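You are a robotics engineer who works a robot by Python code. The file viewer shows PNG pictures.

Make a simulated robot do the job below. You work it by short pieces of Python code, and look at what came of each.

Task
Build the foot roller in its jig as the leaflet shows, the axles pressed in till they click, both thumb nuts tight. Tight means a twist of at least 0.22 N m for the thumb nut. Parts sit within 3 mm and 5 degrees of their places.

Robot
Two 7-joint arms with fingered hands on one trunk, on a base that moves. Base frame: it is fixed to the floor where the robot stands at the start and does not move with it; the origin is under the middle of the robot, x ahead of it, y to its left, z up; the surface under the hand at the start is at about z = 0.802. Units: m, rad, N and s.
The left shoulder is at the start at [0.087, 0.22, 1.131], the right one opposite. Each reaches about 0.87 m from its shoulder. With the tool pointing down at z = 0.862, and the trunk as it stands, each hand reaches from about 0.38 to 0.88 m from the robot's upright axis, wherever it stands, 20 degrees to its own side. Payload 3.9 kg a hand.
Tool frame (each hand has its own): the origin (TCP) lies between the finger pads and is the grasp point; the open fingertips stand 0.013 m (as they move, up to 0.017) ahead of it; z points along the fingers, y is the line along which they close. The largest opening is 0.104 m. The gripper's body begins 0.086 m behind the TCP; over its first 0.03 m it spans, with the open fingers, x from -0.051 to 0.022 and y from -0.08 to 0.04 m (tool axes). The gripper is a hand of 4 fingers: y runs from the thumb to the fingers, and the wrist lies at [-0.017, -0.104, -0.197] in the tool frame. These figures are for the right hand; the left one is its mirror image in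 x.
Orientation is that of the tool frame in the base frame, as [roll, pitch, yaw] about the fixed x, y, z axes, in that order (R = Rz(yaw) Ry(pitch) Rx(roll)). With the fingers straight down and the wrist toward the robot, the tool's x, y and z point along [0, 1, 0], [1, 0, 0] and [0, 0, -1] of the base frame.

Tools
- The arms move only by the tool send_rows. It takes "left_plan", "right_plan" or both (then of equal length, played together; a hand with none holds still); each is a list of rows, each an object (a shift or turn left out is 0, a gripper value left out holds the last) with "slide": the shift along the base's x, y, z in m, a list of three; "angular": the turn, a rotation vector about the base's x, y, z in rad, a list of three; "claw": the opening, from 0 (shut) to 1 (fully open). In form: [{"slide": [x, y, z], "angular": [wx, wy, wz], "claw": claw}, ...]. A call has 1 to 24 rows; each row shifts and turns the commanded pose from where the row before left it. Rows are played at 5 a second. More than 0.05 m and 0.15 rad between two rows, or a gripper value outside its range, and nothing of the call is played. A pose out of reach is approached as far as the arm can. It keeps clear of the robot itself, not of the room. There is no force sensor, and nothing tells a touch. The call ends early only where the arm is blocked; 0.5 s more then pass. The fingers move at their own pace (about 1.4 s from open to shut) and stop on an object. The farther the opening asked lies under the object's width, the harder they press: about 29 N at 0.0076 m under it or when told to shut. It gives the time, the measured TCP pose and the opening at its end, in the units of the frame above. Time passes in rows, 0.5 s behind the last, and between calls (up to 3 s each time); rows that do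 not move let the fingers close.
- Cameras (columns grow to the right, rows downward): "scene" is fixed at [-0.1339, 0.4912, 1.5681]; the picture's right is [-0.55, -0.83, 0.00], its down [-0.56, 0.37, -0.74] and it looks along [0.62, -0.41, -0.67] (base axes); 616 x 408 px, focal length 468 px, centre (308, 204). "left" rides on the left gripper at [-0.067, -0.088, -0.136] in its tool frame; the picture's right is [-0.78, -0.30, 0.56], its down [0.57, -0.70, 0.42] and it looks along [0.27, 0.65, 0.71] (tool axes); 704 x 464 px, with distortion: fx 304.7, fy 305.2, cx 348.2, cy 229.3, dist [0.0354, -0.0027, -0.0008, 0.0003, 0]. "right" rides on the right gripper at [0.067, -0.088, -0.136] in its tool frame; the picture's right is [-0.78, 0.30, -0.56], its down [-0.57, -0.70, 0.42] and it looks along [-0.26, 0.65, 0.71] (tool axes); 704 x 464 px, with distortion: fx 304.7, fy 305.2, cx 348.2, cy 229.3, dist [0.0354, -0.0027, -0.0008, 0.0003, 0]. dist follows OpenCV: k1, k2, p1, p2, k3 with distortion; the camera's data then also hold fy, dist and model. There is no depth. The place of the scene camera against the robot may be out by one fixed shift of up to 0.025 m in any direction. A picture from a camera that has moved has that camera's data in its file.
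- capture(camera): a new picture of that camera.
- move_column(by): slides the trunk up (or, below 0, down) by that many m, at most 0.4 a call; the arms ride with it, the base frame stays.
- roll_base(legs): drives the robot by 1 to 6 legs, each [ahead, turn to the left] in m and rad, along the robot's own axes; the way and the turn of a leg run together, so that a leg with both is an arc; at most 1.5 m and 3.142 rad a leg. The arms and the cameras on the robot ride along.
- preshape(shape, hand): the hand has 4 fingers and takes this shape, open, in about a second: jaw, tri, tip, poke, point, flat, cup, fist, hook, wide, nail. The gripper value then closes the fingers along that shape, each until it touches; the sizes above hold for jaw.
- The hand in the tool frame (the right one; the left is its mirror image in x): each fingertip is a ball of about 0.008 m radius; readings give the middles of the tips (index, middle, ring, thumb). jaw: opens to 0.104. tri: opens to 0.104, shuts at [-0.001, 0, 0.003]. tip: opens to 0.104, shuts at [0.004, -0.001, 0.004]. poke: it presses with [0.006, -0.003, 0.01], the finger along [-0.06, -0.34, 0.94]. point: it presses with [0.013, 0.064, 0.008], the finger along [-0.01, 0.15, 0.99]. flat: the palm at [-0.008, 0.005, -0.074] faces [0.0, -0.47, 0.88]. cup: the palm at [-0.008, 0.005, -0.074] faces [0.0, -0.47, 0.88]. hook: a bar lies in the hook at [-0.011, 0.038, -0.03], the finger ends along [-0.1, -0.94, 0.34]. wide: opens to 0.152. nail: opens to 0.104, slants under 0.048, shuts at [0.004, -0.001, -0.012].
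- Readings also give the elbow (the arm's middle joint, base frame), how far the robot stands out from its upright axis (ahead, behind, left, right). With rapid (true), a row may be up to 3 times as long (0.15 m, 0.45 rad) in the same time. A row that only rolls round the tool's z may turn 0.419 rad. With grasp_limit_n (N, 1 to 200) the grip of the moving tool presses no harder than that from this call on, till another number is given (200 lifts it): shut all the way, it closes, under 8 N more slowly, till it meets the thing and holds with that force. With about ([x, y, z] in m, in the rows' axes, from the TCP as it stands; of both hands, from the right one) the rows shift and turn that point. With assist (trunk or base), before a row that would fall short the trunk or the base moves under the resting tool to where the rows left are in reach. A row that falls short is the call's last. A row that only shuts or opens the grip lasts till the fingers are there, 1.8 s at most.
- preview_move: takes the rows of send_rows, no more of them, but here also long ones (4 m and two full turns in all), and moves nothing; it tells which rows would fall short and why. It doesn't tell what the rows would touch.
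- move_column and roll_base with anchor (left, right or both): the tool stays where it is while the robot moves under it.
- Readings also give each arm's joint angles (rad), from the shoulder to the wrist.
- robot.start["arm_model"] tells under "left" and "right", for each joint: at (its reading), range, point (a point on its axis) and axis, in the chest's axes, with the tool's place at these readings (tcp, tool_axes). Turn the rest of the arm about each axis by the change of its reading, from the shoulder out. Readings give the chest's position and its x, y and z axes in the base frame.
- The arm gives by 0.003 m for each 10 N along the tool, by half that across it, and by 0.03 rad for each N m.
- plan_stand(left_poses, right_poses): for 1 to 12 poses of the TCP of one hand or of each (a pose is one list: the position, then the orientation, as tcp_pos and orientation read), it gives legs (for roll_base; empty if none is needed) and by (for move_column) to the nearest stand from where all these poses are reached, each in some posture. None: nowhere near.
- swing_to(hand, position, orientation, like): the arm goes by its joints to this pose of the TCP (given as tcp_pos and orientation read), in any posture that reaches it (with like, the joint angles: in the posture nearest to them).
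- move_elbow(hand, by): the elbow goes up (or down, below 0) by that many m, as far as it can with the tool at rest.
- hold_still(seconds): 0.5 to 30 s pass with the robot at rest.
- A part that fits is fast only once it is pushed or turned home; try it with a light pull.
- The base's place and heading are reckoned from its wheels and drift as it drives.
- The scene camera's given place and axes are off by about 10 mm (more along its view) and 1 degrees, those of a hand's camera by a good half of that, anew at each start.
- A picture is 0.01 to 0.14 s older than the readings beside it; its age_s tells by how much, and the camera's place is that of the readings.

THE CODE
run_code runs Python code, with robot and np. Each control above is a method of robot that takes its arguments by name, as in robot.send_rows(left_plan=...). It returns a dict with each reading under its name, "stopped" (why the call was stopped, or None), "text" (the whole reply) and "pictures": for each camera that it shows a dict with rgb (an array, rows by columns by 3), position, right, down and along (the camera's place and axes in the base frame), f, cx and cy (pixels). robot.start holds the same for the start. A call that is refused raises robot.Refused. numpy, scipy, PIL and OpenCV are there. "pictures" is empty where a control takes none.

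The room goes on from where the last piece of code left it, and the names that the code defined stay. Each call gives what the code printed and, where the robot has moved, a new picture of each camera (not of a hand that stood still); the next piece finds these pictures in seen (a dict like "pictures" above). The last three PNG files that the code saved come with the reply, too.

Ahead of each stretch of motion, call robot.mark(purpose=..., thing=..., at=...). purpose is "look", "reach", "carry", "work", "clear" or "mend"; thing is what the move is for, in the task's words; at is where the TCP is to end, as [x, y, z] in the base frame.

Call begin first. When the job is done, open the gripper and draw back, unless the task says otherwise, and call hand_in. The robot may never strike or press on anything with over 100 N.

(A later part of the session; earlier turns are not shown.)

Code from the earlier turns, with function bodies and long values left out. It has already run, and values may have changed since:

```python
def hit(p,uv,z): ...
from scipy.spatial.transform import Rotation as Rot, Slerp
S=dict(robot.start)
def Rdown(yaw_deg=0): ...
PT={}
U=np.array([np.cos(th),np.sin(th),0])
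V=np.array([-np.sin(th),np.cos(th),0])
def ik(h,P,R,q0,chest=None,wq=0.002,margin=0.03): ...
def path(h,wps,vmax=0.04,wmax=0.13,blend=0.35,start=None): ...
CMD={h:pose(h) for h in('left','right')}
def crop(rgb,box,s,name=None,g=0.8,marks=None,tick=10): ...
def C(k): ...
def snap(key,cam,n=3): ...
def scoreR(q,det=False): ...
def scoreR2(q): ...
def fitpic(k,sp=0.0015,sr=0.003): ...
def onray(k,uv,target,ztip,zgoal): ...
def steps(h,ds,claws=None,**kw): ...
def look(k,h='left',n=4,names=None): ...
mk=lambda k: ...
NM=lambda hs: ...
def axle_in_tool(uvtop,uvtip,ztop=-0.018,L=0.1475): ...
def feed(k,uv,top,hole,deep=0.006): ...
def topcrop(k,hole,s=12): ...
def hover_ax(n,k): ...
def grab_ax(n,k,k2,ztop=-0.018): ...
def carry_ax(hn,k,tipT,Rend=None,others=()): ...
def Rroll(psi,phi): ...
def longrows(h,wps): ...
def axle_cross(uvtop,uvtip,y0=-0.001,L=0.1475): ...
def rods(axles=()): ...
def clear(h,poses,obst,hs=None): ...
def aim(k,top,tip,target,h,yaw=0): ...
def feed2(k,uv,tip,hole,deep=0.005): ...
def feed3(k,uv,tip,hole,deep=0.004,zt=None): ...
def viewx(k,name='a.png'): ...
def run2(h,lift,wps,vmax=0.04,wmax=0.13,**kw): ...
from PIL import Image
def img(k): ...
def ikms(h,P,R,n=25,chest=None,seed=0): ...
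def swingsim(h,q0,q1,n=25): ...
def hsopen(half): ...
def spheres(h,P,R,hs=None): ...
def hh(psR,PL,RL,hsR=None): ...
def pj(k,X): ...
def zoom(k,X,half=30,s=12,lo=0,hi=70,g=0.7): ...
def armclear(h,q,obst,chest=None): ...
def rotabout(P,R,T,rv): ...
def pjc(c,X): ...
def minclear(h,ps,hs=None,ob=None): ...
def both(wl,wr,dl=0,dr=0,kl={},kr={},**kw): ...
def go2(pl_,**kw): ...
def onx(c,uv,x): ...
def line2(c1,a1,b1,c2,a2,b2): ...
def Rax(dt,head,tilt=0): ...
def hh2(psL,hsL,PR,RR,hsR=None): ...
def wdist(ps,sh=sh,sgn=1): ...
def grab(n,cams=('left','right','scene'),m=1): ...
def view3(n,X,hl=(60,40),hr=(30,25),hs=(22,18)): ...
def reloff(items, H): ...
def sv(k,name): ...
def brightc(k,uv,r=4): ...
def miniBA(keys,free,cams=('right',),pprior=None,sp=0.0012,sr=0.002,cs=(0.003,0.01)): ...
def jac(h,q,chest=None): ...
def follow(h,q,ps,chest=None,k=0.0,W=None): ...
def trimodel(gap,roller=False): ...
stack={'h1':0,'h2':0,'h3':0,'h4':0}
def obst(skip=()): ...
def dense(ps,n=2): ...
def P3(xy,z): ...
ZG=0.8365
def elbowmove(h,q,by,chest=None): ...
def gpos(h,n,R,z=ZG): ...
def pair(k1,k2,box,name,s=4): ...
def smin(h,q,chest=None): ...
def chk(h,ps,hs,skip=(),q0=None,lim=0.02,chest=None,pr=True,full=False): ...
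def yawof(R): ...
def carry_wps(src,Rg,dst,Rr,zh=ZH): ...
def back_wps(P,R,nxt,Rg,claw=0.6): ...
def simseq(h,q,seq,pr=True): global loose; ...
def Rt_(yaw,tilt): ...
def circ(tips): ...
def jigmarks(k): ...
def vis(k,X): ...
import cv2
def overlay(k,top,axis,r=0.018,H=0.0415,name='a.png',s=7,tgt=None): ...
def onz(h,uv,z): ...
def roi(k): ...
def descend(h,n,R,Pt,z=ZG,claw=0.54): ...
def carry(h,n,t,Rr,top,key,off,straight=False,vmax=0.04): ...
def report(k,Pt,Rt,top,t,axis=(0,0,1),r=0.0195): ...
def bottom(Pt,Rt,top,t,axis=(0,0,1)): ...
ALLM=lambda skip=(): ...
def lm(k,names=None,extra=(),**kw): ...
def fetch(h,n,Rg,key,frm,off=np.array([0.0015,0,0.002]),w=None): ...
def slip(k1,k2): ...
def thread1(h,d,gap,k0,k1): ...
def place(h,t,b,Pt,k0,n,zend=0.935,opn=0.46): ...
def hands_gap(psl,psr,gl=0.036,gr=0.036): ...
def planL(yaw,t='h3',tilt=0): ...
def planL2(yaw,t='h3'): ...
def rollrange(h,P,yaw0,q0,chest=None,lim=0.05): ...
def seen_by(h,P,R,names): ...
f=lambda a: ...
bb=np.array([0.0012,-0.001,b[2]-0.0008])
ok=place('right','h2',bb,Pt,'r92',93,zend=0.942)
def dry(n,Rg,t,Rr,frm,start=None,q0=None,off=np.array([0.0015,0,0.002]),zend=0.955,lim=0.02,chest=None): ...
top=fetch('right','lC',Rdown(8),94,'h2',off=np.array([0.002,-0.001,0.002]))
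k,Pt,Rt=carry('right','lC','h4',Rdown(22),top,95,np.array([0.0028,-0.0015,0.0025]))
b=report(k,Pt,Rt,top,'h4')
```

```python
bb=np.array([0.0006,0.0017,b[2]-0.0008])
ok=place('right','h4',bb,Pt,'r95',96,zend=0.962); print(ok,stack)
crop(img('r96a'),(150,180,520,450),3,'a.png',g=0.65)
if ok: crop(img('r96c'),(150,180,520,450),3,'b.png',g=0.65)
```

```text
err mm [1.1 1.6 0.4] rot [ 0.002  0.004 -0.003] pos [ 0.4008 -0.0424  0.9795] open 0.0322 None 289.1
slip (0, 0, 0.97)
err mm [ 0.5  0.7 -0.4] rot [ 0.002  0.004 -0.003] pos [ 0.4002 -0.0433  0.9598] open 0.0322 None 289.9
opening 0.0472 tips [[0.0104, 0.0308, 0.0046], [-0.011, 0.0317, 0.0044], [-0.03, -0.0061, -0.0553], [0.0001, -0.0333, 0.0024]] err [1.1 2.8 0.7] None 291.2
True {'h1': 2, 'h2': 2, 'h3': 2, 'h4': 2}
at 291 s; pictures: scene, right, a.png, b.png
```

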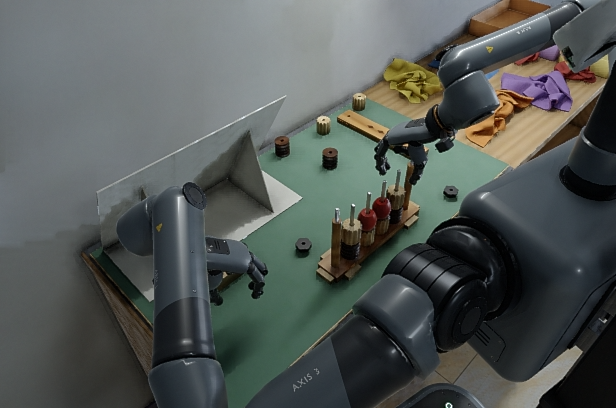

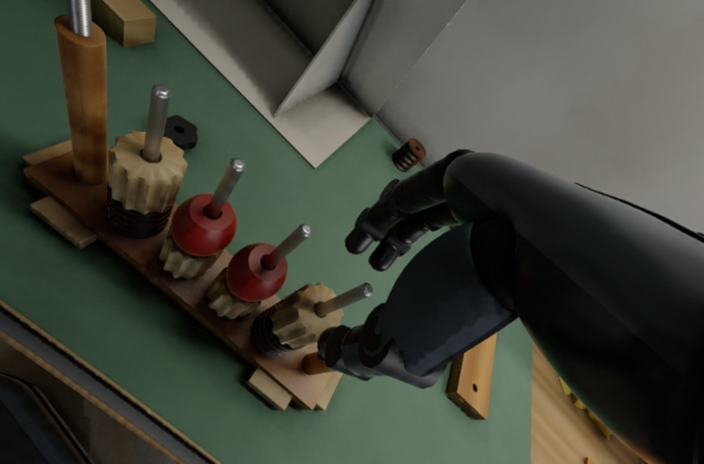

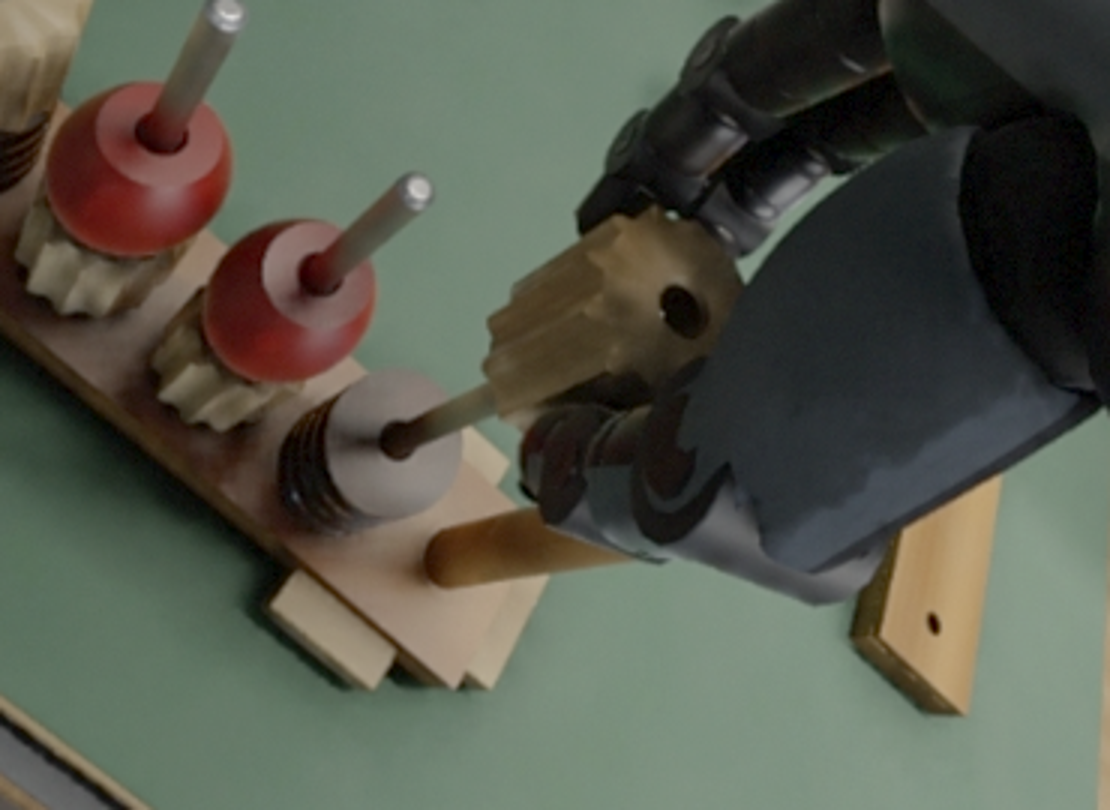

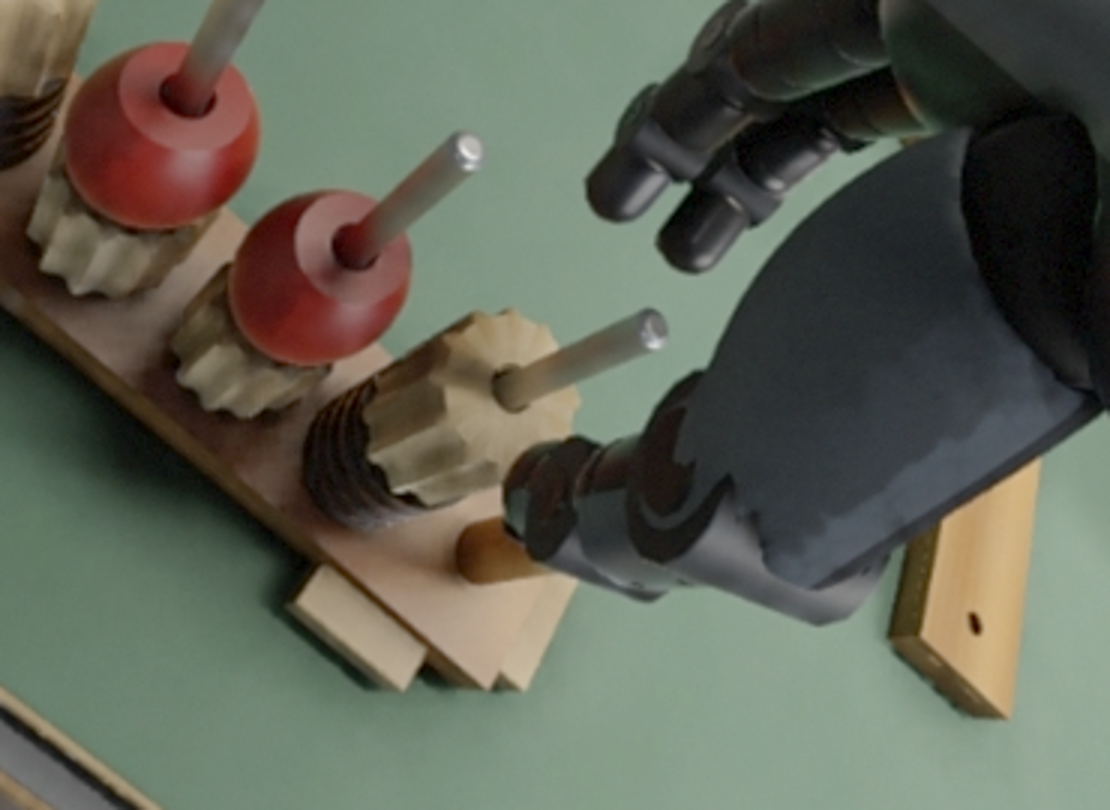

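```python
def Rg_(yaw,tilt,roll): return Rt_(yaw,tilt)*Rot.from_euler('y',roll,degrees=True)
qr=np.array(S['right_joint angles'])
import itertools,time
def search(n,dzs=(0,-0.06),yaws=range(-30,80,15),tilts=(0,8,15,22),rolls=(-15,0,15)):
    res=[]
    for dz in dzs:
        ch=np.array(S['chest position'])+[0,0,dz]
        for yaw,tl,rl in itertools.product(yaws,tilts,rolls):
            R=Rg_(yaw,tl,rl); P=P3(PT[n],ZG)
            cl=minclear('right',[(P,R),(P+[0,0,0.04],R)],trimodel(0.052),[o for o in obst([n,'dD']) ])
            c=clear('right',[(P,R),(P+[0,0,0.04],R)],obst([n,'dD']),trimodel(0.052))
            m=min((v[0],k) for k,v in c.items() if k!='table')
            if m[0]<0.006 or c['table'][0]<0.002: continue
            q,e=ik('right',P,R,np.array([1.55,0.6,-1.6,0.8,-2.0,0.9,-2.0]),ch)
            if e>0.001: continue
            res.append((dz,yaw,tl,rl,m,smin('right',q,ch),np.round(q,2).tolist(),armclear('right',q,obst([n]),ch)))
    return res
t0=time.time()
for n in ('dA','lB','lH'):
    print(n,PT[n]@U)
    for r in search(n):
        if r[5]>0.12 and r[2]+abs(r[3])<=23: print('  ',r)
print(time.time()-t0)
```

```text
dA 0.7585974623865246
   (0, 0, 8, 15, (0.007, 'wall'), 0.169, [1.4, 0.42, -1.47, 0.72, -1.86, 0.56, -2.27], (0.076, 'studR'))
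   (0, 15, 8, -15, (0.007, 'wall'), 0.167, [1.53, 0.23, -1.6, 0.56, -2.01, 0.75, -2.51], (0.02, 'plate'))
   (0, 15, 8, 0, (0.006, 'wall'), 0.167, [1.43, 0.35, -1.46, 0.63, -1.82, 0.62, -2.67], (0.066, 'plate'))
   (0, 15, 15, 0, (0.011, 'wall'), 0.157, [1.47, 0.42, -1.59, 0.79, -2.0, 0.5, -2.35], (0.073, 'studR'))
   (0, 30, 8, -15, (0.008, 'wall'), 0.167, [1.46, 0.34, -1.53, 0.65, -1.87, 0.59, -2.88], (0.053, 'plate'))
   (0, 60, 8, -15, (0.012, 'wall'), 0.167, [1.77, 0.11, -2.53, 0.59, -2.79, -0.43, -1.21], (0.094, 'studR'))
   (-0.06, 0, 8, 15, (0.007, 'wall'), 0.203, [1.48, 0.5, -1.45, 0.82, -1.84, 0.66, -2.27], (0.071, 'studR'))
   (-0.06, 15, 8, -15, (0.007, 'wall'), 0.202, [1.61, 0.32, -1.57, 0.67, -1.96, 0.83, -2.53], (0.02, 'plate'))
   (-0.06, 15, 8, 0, (0.006, 'wall'), 0.2, [1.51, 0.43, -1.44, 0.72, -1.8, 0.71, -2.65], (0.065, 'studR'))
   (-0.06, 15, 15, 0, (0.011, 'wall'), 0.191, [1.54, 0.51, -1.55, 0.89, -1.95, 0.59, -2.4], (0.067, 'studR'))
   (-0.06, 30, 8, -15, (0.008, 'wall'), 0.2, [1.54, 0.42, -1.5, 0.75, -1.84, 0.69, -2.89], (0.053, 'plate'))
lB 0.7496106310413292
   (0, -30, 0, 15, (0.021, 'wall'), 0.211, [1.42, 0.57, -1.52, 0.71, -1.91, 0.81, -1.87], (0.125, 'studR'))
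   (0, -30, 8, 0, (0.019, 'wall'), 0.182, [1.5, 0.39, -1.63, 0.57, -2.05, 0.98, -1.86], (0.095, 'studR'))
   (0, -30, 8, 15, (0.025, 'wall'), 0.236, [1.46, 0.6, -1.6, 0.86, -2.12, 0.79, -1.62], (0.114, 'dD'))
   (0, -30, 15, 0, (0.023, 'wall'), 0.221, [1.52, 0.41, -1.7, 0.7, -2.19, 0.99, -1.66], (0.088, 'studR'))
   (0, -15, 0, 0, (0.01, 'wall'), 0.16, [1.44, 0.44, -1.49, 0.51, -1.85, 0.88, -2.35], (0.112, 'studR'))
   (0, -15, 0, 15, (0.014, 'wall'), 0.192, [1.35, 0.61, -1.41, 0.69, -1.75, 0.7, -2.32], (0.138, 'studR'))
   (0, -15, 8, -15, (0.011, 'wall'), 0.143, [1.51, 0.3, -1.65, 0.45, -2.06, 0.98, -2.21], (0.082, 'studR'))
   (0, -15, 8, 0, (0.015, 'wall'), 0.213, [1.48, 0.53, -1.61, 0.73, -2.01, 0.81, -2.06], (0.114, 'studR'))
   (0, -15, 8, 15, (0.019, 'wall'), 0.189, [1.39, 0.68, -1.54, 0.86, -1.95, 0.59, -2.02], (0.128, 'dD'))
   (0, -15, 15, 0, (0.02, 'wall'), 0.239, [1.5, 0.56, -1.68, 0.87, -2.21, 0.79, -1.8], (0.104, 'dD'))
   (0, 0, 0, -15, (0.007, 'wall'), 0.135, [1.47, 0.36, -1.52, 0.43, -1.9, 0.88, -2.67], (0.098, 'studR'))
   (0, 0, 0, 0, (0.009, 'wall'), 0.166, [1.38, 0.51, -1.4, 0.55, -1.74, 0.78, -2.72], (0.125, 'studR'))
   (0, 0, 0, 15, (0.011, 'wall'), 0.169, [1.25, 0.57, -1.21, 0.57, -1.55, 0.7, -2.89], (0.142, 'studR'))
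   (0, 0, 8, -15, (0.012, 'wall'), 0.204, [1.5, 0.48, -1.66, 0.69, -2.04, 0.81, -2.34], (0.106, 'studR'))
   (0, 0, 8, 0, (0.014, 'wall'), 0.192, [1.41, 0.62, -1.54, 0.77, -1.88, 0.64, -2.43], (0.131, 'dD'))
   (0, 0, 8, 15, (0.016, 'wall'), 0.17, [1.24, 0.68, -1.31, 0.77, -1.64, 0.52, -2.72], (0.133, 'rail3'))
   (0, 0, 15, 0, (0.019, 'wall'), 0.182, [1.46, 0.66, -1.65, 0.92, -2.11, 0.56, -2.11], (0.116, 'dD'))
   (0, 15, 0, -15, (0.01, 'wall'), 0.17, [1.42, 0.48, -1.48, 0.56, -1.8, 0.76, -2.96], (0.116, 'studR'))
   (0, 15, 8, -15, (0.016, 'wall'), 0.191, [1.46, 0.59, -1.61, 0.79, -1.93, 0.63, -2.65], (0.123, 'dD'))
   (0, 15, 15, 0, (0.02, 'wall'), 0.139, [1.3, 0.71, -1.45, 0.86, -1.73, 0.4, -2.84], (0.129, 'rail3'))
   (0, 45, 8, -15, (0.02, 'wall'), 0.228, [1.8, 0.37, -2.54, 0.81, -2.83, -0.29, -1.16], (0.141, 'rail3'))
   (0, 45, 15, 0, (0.018, 'wall'), 0.143, [1.61, 0.43, -2.32, 0.52, -2.78, -0.61, -1.26], (0.124, 'rail3'))
   (0, 60, 8, -15, (0.021, 'wall'), 0.162, [1.67, 0.39, -2.41, 0.58, -2.83, -0.58, -1.46], (0.139, 'rail4'))
   (-0.06, -30, 0, 0, (0.015, 'wall'), 0.151, [1.56, 0.41, -1.51, 0.47, -1.89, 1.09, -2.11], (0.087, 'studR'))
   (-0.06, -30, 0, 15, (0.021, 'wall'), 0.238, [1.5, 0.64, -1.5, 0.8, -1.87, 0.9, -1.89], (0.122, 'studR'))
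   (-0.06, -30, 8, 0, (0.019, 'wall'), 0.216, [1.59, 0.48, -1.61, 0.68, -2.01, 1.06, -1.89], (0.09, 'studR'))
   (-0.06, -30, 8, 15, (0.025, 'wall'), 0.263, [1.54, 0.68, -1.58, 0.94, -2.06, 0.87, -1.67], (0.113, 'studR'))
   (-0.06, -30, 15, 0, (0.023, 'wall'), 0.253, [1.61, 0.5, -1.68, 0.8, -2.14, 1.07, -1.7], (0.084, 'studR'))
   (-0.06, -15, 0, 0, (0.01, 'wall'), 0.192, [1.52, 0.52, -1.48, 0.61, -1.82, 0.97, -2.35], (0.108, 'studR'))
   (-0.06, -15, 0, 15, (0.014, 'wall'), 0.222, [1.43, 0.68, -1.4, 0.78, -1.73, 0.79, -2.31], (0.137, 'studR'))
   (-0.06, -15, 8, -15, (0.011, 'wall'), 0.186, [1.6, 0.4, -1.64, 0.58, -2.02, 1.06, -2.22], (0.078, 'studR'))
   (-0.06, -15, 8, 0, (0.015, 'wall'), 0.24, [1.56, 0.61, -1.59, 0.82, -1.97, 0.89, -2.1], (0.11, 'studR'))
   (-0.06, -15, 8, 15, (0.019, 'wall'), 0.221, [1.47, 0.75, -1.51, 0.95, -1.9, 0.68, -2.06], (0.128, 'dD'))
   (-0.06, -15, 15, 0, (0.02, 'wall'), 0.263, [1.59, 0.64, -1.65, 0.96, -2.15, 0.86, -1.87], (0.103, 'studR'))
   (-0.06, 0, 0, -15, (0.007, 'wall'), 0.173, [1.55, 0.45, -1.52, 0.54, -1.87, 0.97, -2.66], (0.094, 'studR'))
   (-0.06, 0, 0, 0, (0.009, 'wall'), 0.196, [1.46, 0.58, -1.4, 0.64, -1.72, 0.87, -2.7], (0.122, 'studR'))
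   (-0.06, 0, 0, 15, (0.011, 'wall'), 0.2, [1.33, 0.66, -1.23, 0.67, -1.56, 0.78, -2.82], (0.144, 'studR'))
   (-0.06, 0, 8, -15, (0.012, 'wall'), 0.233, [1.59, 0.56, -1.63, 0.79, -1.99, 0.89, -2.39], (0.101, 'studR'))
   (-0.06, 0, 8, 0, (0.014, 'wall'), 0.224, [1.49, 0.69, -1.51, 0.86, -1.85, 0.73, -2.46], (0.128, 'studR'))
   (-0.06, 0, 8, 15, (0.016, 'wall'), 0.203, [1.32, 0.76, -1.32, 0.86, -1.64, 0.61, -2.66], (0.133, 'rail3'))
   (-0.06, 0, 15, 0, (0.019, 'wall'), 0.212, [1.53, 0.74, -1.61, 1.0, -2.03, 0.64, -2.19], (0.116, 'dD'))
   (-0.06, 15, 0, -15, (0.01, 'wall'), 0.2, [1.5, 0.56, -1.46, 0.66, -1.78, 0.86, -2.95], (0.112, 'studR'))
   (-0.06, 15, 8, -15, (0.016, 'wall'), 0.222, [1.53, 0.66, -1.57, 0.87, -1.89, 0.72, -2.69], (0.119, 'studR'))
   (-0.06, 15, 8, 0, (0.015, 'wall'), 0.207, [1.39, 0.72, -1.4, 0.82, -1.6, 0.64, -2.97], (0.142, 'studR'))
   (-0.06, 15, 15, 0, (0.02, 'wall'), 0.176, [1.38, 0.79, -1.42, 0.95, -1.73, 0.5, -2.82], (0.129, 'rail3'))
   (-0.06, 45, 8, 0, (0.014, 'wall'), 0.138, [1.75, 0.39, -2.49, 0.52, -2.83, -0.73, -1.02], (0.125, 'studR'))
   (-0.06, 45, 15, 0, (0.018, 'wall'), 0.189, [1.76, 0.5, -2.4, 0.66, -2.74, -0.62, -1.21], (0.124, 'rail3'))
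   (-0.06, 60, 8, -15, (0.021, 'wall'), 0.199, [1.82, 0.45, -2.47, 0.7, -2.8, -0.6, -1.41], (0.139, 'rail4'))
lH 0.7623822033727412
   (0, -30, 8, 15, (0.012, 'wall'), 0.127, [1.3, 0.66, -1.42, 0.46, -1.79, 0.57, -2.28], (0.131, 'rail3'))
   (0, -30, 15, 0, (0.01, 'wall'), 0.123, [1.4, 0.54, -1.62, 0.41, -2.06, 0.71, -2.05], (0.124, 'rail4'))
   (0, -15, 15, 0, (0.007, 'wall'), 0.132, [1.34, 0.67, -1.54, 0.54, -1.92, 0.52, -2.39], (0.124, 'rail3'))
   (-0.06, -30, 8, 15, (0.012, 'wall'), 0.168, [1.38, 0.77, -1.44, 0.6, -1.8, 0.67, -2.24], (0.131, 'rail3'))
   (-0.06, -30, 15, 0, (0.01, 'wall'), 0.172, [1.49, 0.65, -1.62, 0.57, -2.04, 0.81, -2.06], (0.124, 'rail4'))
   (-0.06, -15, 8, 15, (0.007, 'wall'), 0.145, [1.27, 0.75, -1.19, 0.5, -1.55, 0.62, -2.86], (0.137, 'rail3'))
   (-0.06, -15, 15, 0, (0.007, 'wall'), 0.17, [1.43, 0.77, -1.54, 0.66, -1.9, 0.62, -2.39], (0.124, 'rail3'))
59.707369327545166
at 291 s; pictures: none, as the robot has not moved
```

```python
def wallmarks(k,u=0.815,z=0.812): return pj(k,[u*U+v*V+[0,0,z] for v in np.arange(-0.5,0.0,0.02)])
crop(img('r94h'),(200,0,704,330),3,'a.png',g=0.55,marks=wallmarks('r94h'))
snap('s97','scene',4)
crop(img('s97'),(230,40,450,200),6,'b.png',g=0.7,marks=wallmarks('s97'))
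crop(img('s97'),(40,180,220,408),5,'c.png',g=0.6,marks=pj('s97',[0.815*U+v*V+[0,0,0.812] for v in np.arange(0.0,0.8,0.02)]))
```

```text
at 291 s; pictures: a.png, b.png, c.png
```

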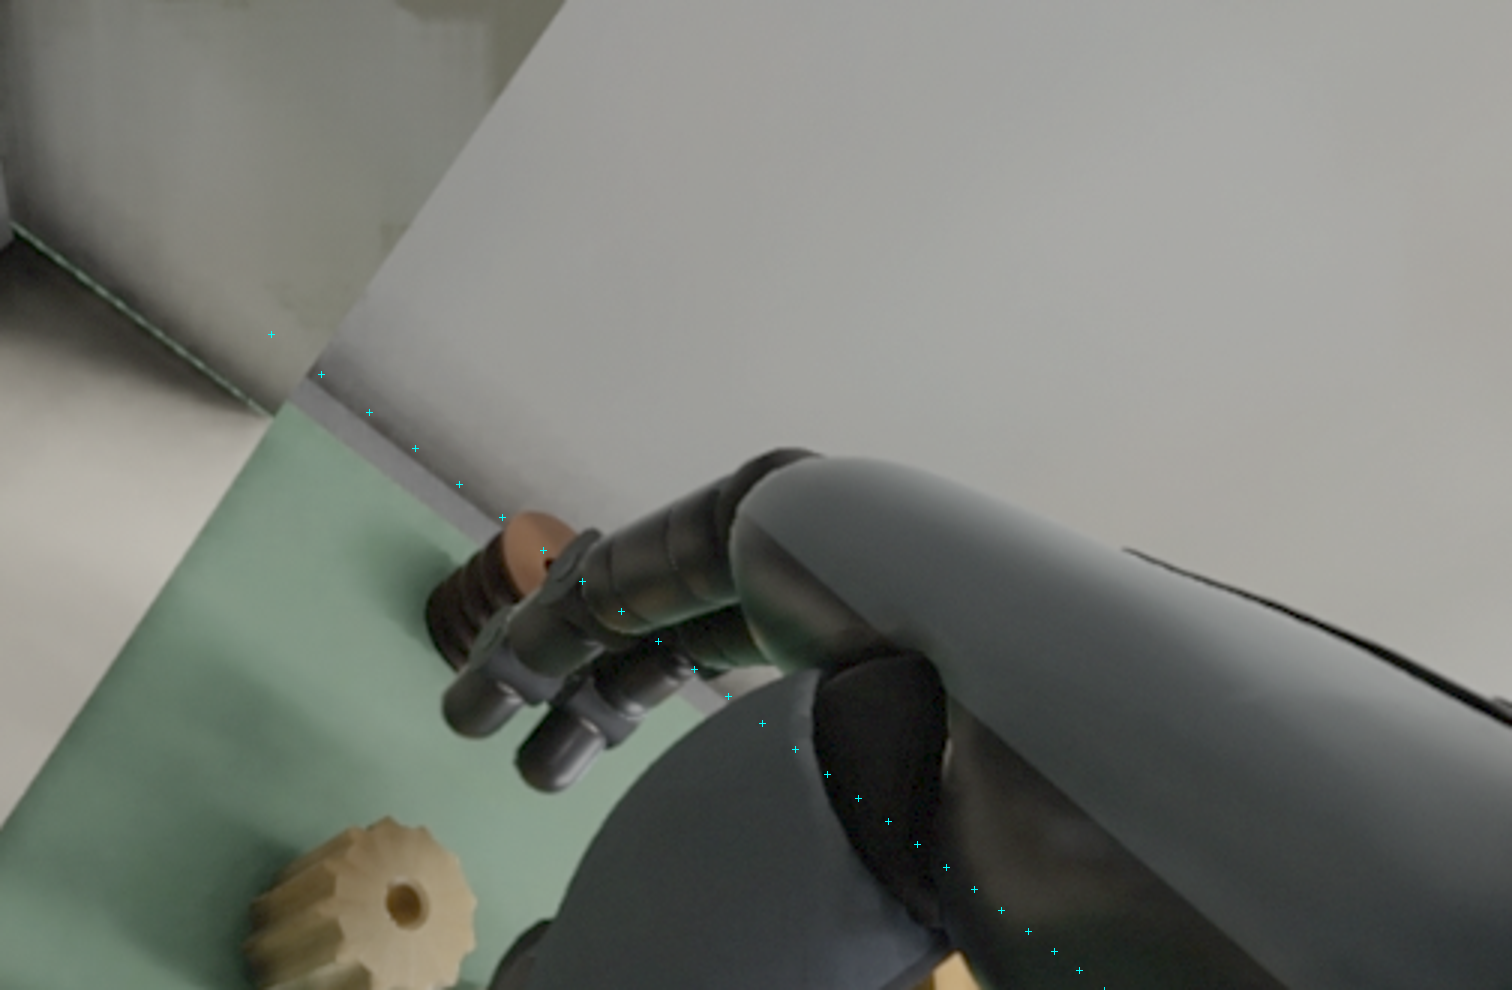

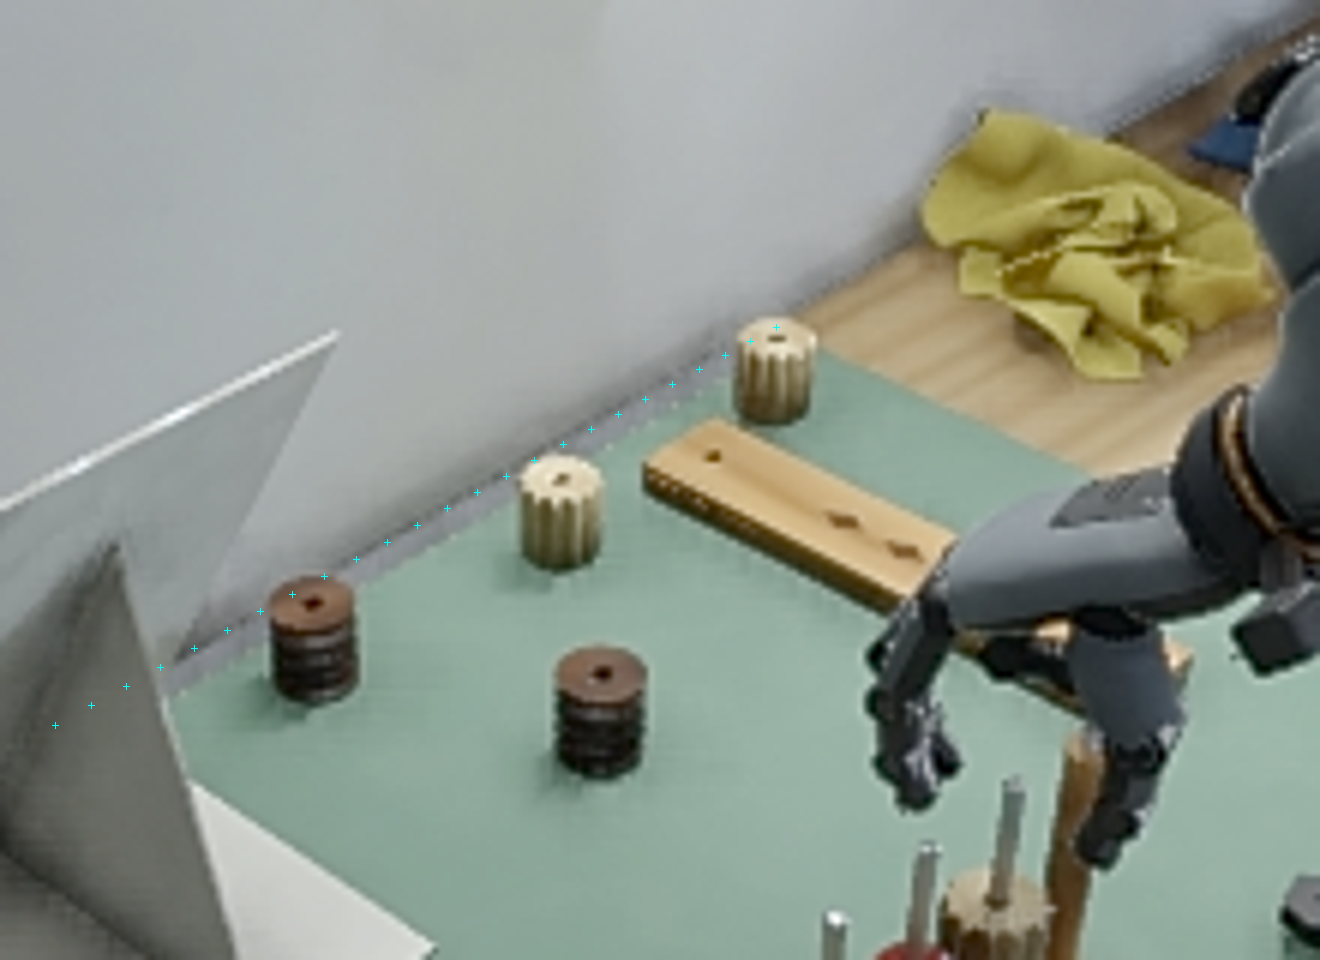

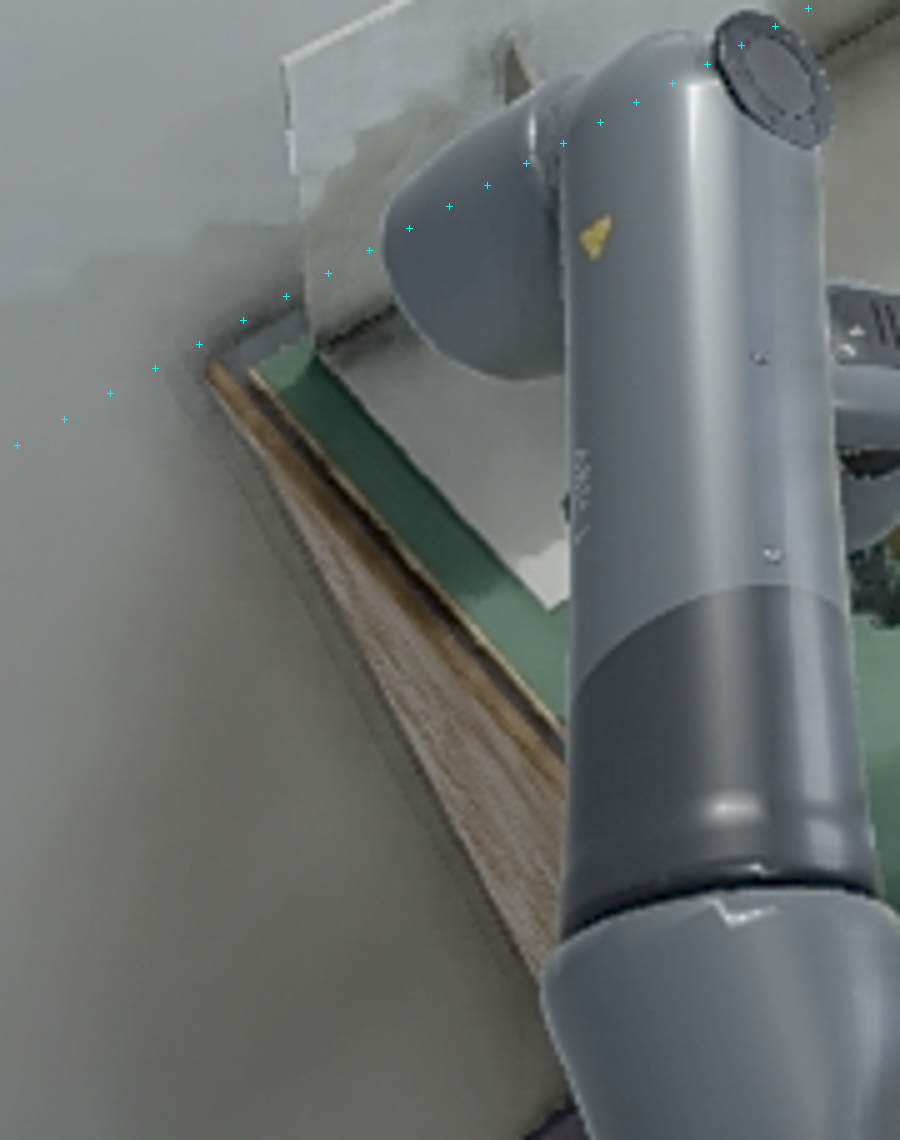

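```python
for z in (0.812,0.802,0.792,0.78):
    print(z,[ (round(float(hit(C(k),np.array(uv),z)@U),4),round(float(hit(C(k),np.array(uv),z)@V),3)) for k,uv in (('r94h',(304,127.5)),('r94h',(363,173)),('s97',(296.2,126)),('s97',(333,105.3)),('s97',(365,90.3)),('s97',(83.5,250.5)))])
print('mat edge',[ round(float(hit(C(k),np.array(uv),0.812)@U),4) for k,uv in (('r94h',(296,134)),('r94h',(358,180)),('s97',(296.2,133.5)),('s97',(338,110)))])
```

```text
0.812 [(0.8081, -0.04), (0.8096, -0.116), (0.8248, -0.238), (0.8268, -0.394), (0.8164, -0.531), (0.8027, 0.416)]
0.802 [(0.8207, -0.04), (0.8222, -0.12), (0.8359, -0.248), (0.8379, -0.406), (0.8273, -0.545), (0.8135, 0.415)]
0.792 [(0.8332, -0.04), (0.8349, -0.124), (0.8469, -0.258), (0.849, -0.418), (0.8383, -0.559), (0.8243, 0.414)]
0.78 [(0.8483, -0.04), (0.85, -0.129), (0.8602, -0.269), (0.8623, -0.432), (0.8514, -0.575), (0.8372, 0.412)]
mat edge [0.7928, 0.7953, 0.7973, 0.7977]
at 291 s; pictures: none, as the robot has not moved
```

```python
def drawhand(k,P,R,hs,box,s,name,h='right',g=0.6):
    im=crop(img(k),box,s,None,g); c=C(k)
    for x in hs:
        X=P+R.apply(x[:3]*[1 if h=='left' else -1,1,1]); uv=pj(k,X)[0]; d=np.linalg.norm(X-c['position'])
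        ray_=(X-c['position'])/d; e1=np.cross(ray_,[0,0,1]); e1/=np.linalg.norm(e1); e2=np.cross(ray_,e1)
        pts=pj(k,[X+x[3]*(np.cos(t)*e1+np.sin(t)*e2) for t in np.linspace(0,2*np.pi,24)])
        cv2.polylines(im,[np.round((pts-box[:2]+0.5)*s-0.5).astype(np.int32)],True,(0,255,255),1)
    Image.fromarray(im).save(name)
snap('r97','right',2); Pt,Rt=lm('r97',open=True); snap('l97','left',3)
drawhand('s97',Pt,Rt,trimodel(0.0472),(360,100,480,200),9,'a.png')
drawhand('l97',Pt,Rt,trimodel(0.0472),(40,0,220,130),7,'b.png')
```

```text
r97 ['dA', 'nutL', 'railN'] maxres 0.17 true-cmd [2.8 1.6 1.9] [ 0.0007  0.0013 -0.0037]
at 291 s; pictures: a.png, b.png
```

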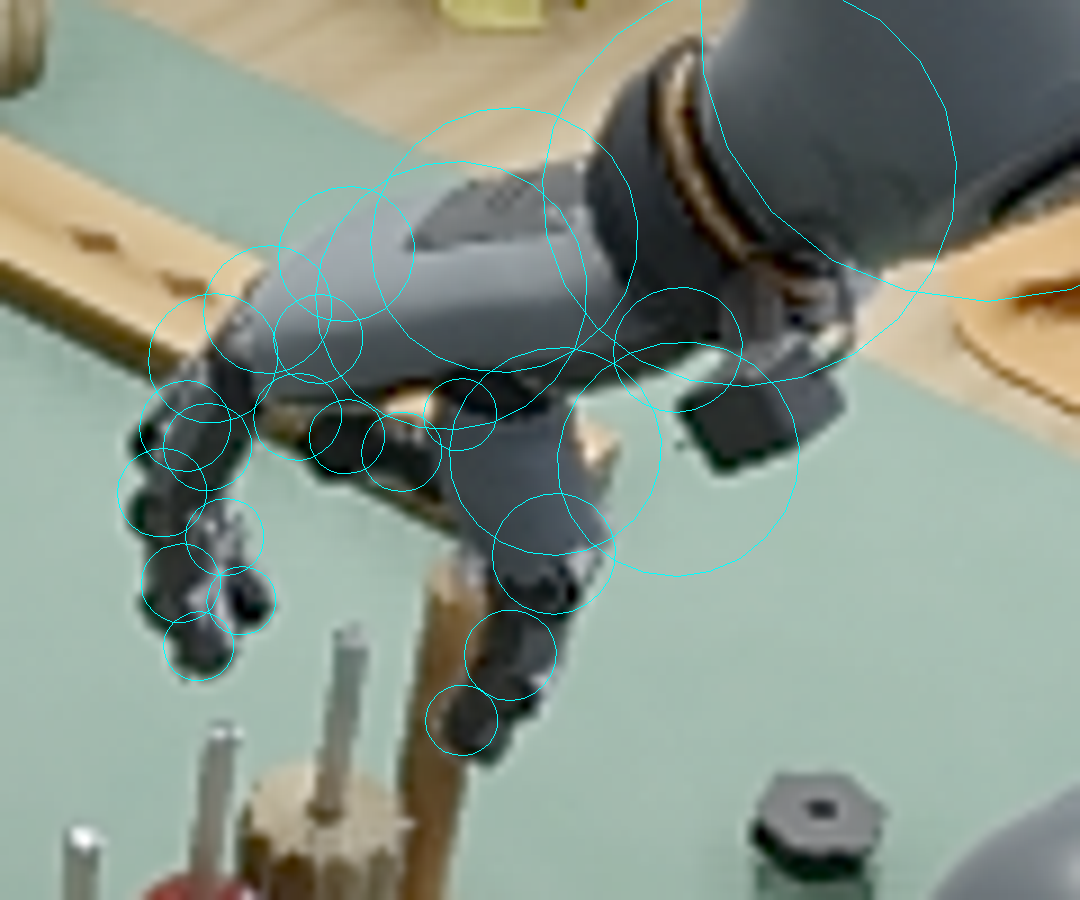

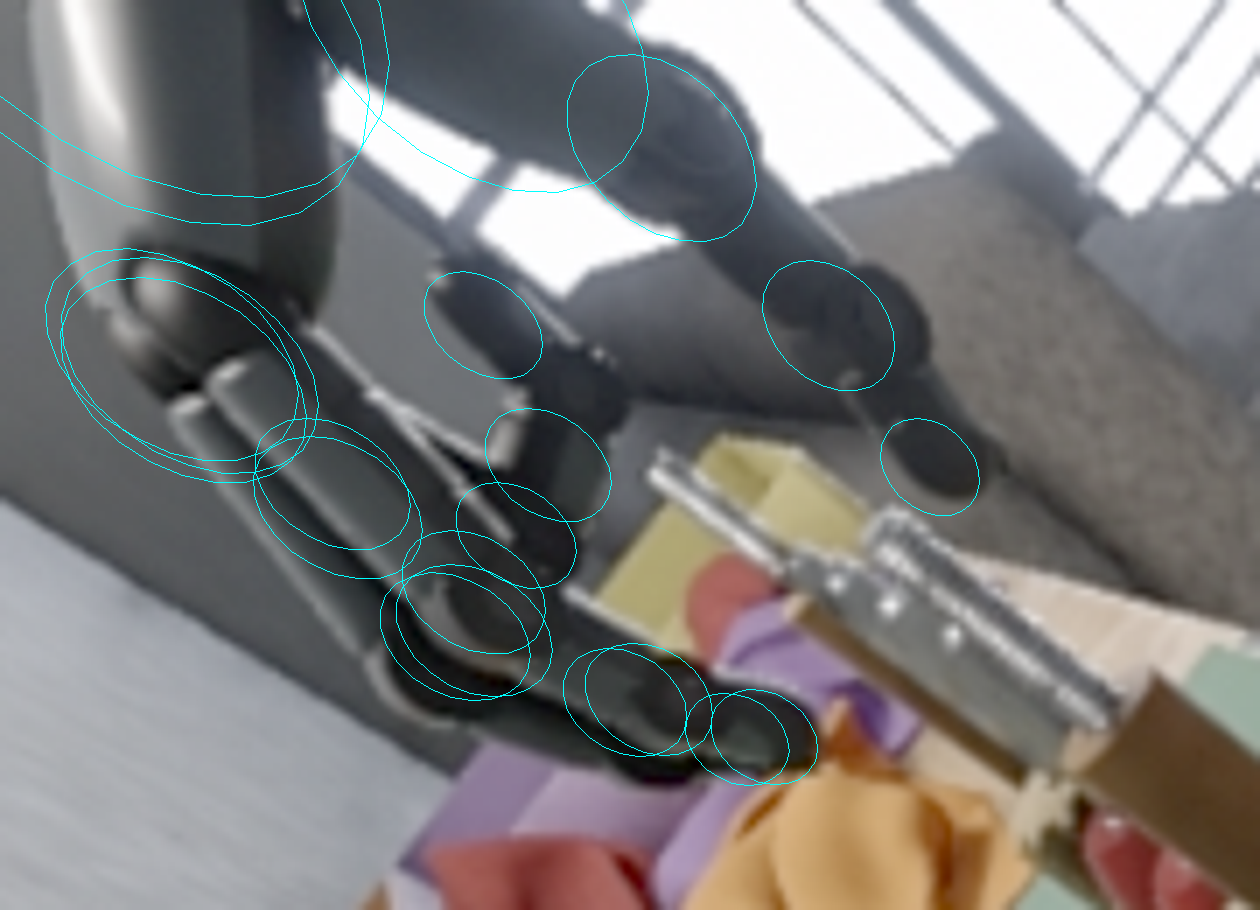

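```python
_tm0=trimodel
def trimodel(gap,roller=False):
    L=_tm0(gap,roller).copy(); L[6,1]+=0.004; L[7,1]+=0.005; L[21]=(-0.067,-0.09,-0.145,0.024); return L
st,q=dry('dD',Rdown(8),'h4',Rdown(22),'h4',zend=0.962)
```

```text
r 10 rows mg 0.16 q4 @ 0 err 0.0 sig 0.311 fore (0.106, 'studR') {'studR': (0.009, 11), 'dD': (0.019, 0)} [1.55, 0.85, -1.57, 1.41, -1.91, 0.88, -2.2] E [0.35, -0.34, 1.18]
r 2 rows mg 0.82 q7 @ 0 err 0.0 sig 0.291 fore (0.082, 'studR') {} [1.5, 0.8, -1.6, 1.37, -1.97, 0.82, -2.16] E [0.36, -0.33, 1.16]
r 10 rows mg 0.17 q4 @ 9 err 0.0 sig 0.301 fore (0.087, 'studR') {'h4': (0.011, 38)} [1.79, 1.36, -1.42, 2.34, -1.75, 1.1, -2.04] E [0.25, -0.43, 1.26]
r 2 rows mg 0.15 q4 @ 1 err 0.0 sig 0.345 fore (0.151, 'studR') {'studR': (0.009, 11)} [1.73, 1.32, -1.48, 2.36, -1.89, 1.06, -1.95] E [0.26, -0.43, 1.25]
at 291 s; pictures: none, as the robot has not moved
```

```python
top=fetch('right','dD',Rdown(8),98,'h4',off=np.array([0.003,0.0,0.001])); print(top)
overlay('r98g',top,(0,0,1),r=0.0195,name='d.png')
robot.mark(purpose='carry',thing='dark roller',at=[float(PT['h4'][0]),float(PT['h4'][1]),0.962])
k,Pt,Rt=carry('right','dD','h4',Rdown(22),top,99,np.array([0.0033,0.0004,0.0018]))
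b=report(k,Pt,Rt,top,'h4')
```

```text
r 10 rows mg 0.16 q4 @ 0 err 0.0 sig 0.312 fore (0.105, 'studR') {'studR': (0.009, 11)} [1.55, 0.85, -1.57, 1.41, -1.91, 0.88, -2.2] E [0.35, -0.34, 1.18]
r 2 rows mg 0.83 q7 @ 0 err 0.0 sig 0.291 fore (0.081, 'studR') {} [1.5, 0.81, -1.6, 1.38, -1.98, 0.82, -2.15] E [0.36, -0.33, 1.16]
10 rows; err mm [ 0.   4.2 -0.5] rot [-0.004  0.006 -0.002]
right [ 0.6523 -0.0466  0.8785] [-3.135  0.003  1.708] open 0.0579 q [1.553, 0.84, -1.574, 1.408, -1.913, 0.885, -2.19] elb [0.3533, -0.3366, 1.1827]
t 293.7 stopped None chest [-0.0006, -0.0, 1.1309]
r98h ['dA', 'dD', 'dia1', 'dia2'] maxres 0.6 true-cmd [2.1 0.9 1. ] [-0.002   0.0049 -0.0003]
descend [  0.3  -0.1 -43.5]
None err [ 0.5  0.6 -0.3] [-0.004  0.004 -0.002]
opening 0.0324 tips [[0.0089, 0.0237, 0.0025], [-0.0109, 0.0227, 0.0046], [-0.0302, -0.0067, -0.0592], [-0.0004, -0.0258, 0.0031]] err [0.6 0.4 0.1] None 296.8
r98g ['dA', 'dia1', 'dia2'] maxres 0.37 true-cmd [ 2.3 -0.5  0.9] [-0.0028 -0.0002 -0.0034]
circle (array([ 0.0002, -0.0003]), np.float64(0.025520237416576948))
[ 0.0002 -0.0003 -0.017 ]
r 10 rows mg 0.16 q4 @ 9 err 0.0 sig 0.302 fore (0.086, 'studR') {'h4': (0.01, 30)} [1.78, 1.37, -1.42, 2.35, -1.76, 1.1, -2.03] E [0.25, -0.43, 1.26]
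10 rows; err mm [ 0.1 -0.1  0.5] rot [-0.001  0.    -0.005]
right [ 0.4003 -0.0472  1.0022] [-3.141  0.001  1.95 ] open 0.0317 q [1.789, 1.363, -1.422, 2.351, -1.756, 1.101, -2.021] elb [0.2517, -0.4325, 1.2652]
t 299.3 stopped None chest [0.0007, -0.0003, 1.1319]
0.0317 (array([ 0.0021, -0.0014]), np.float64(0.026033262719255688))
r99 ['dA', 'nutL', 'ab4', 'railN'] maxres 0.41 true-cmd [ 1.8 -0.8  2.6] [-0.      0.0006 -0.0036]
bottom - axle top [-1.5 -1.2 12.3] lean deg [0. 0.]
at 299 s; pictures: scene, right, a.png, b.png, c.png
```

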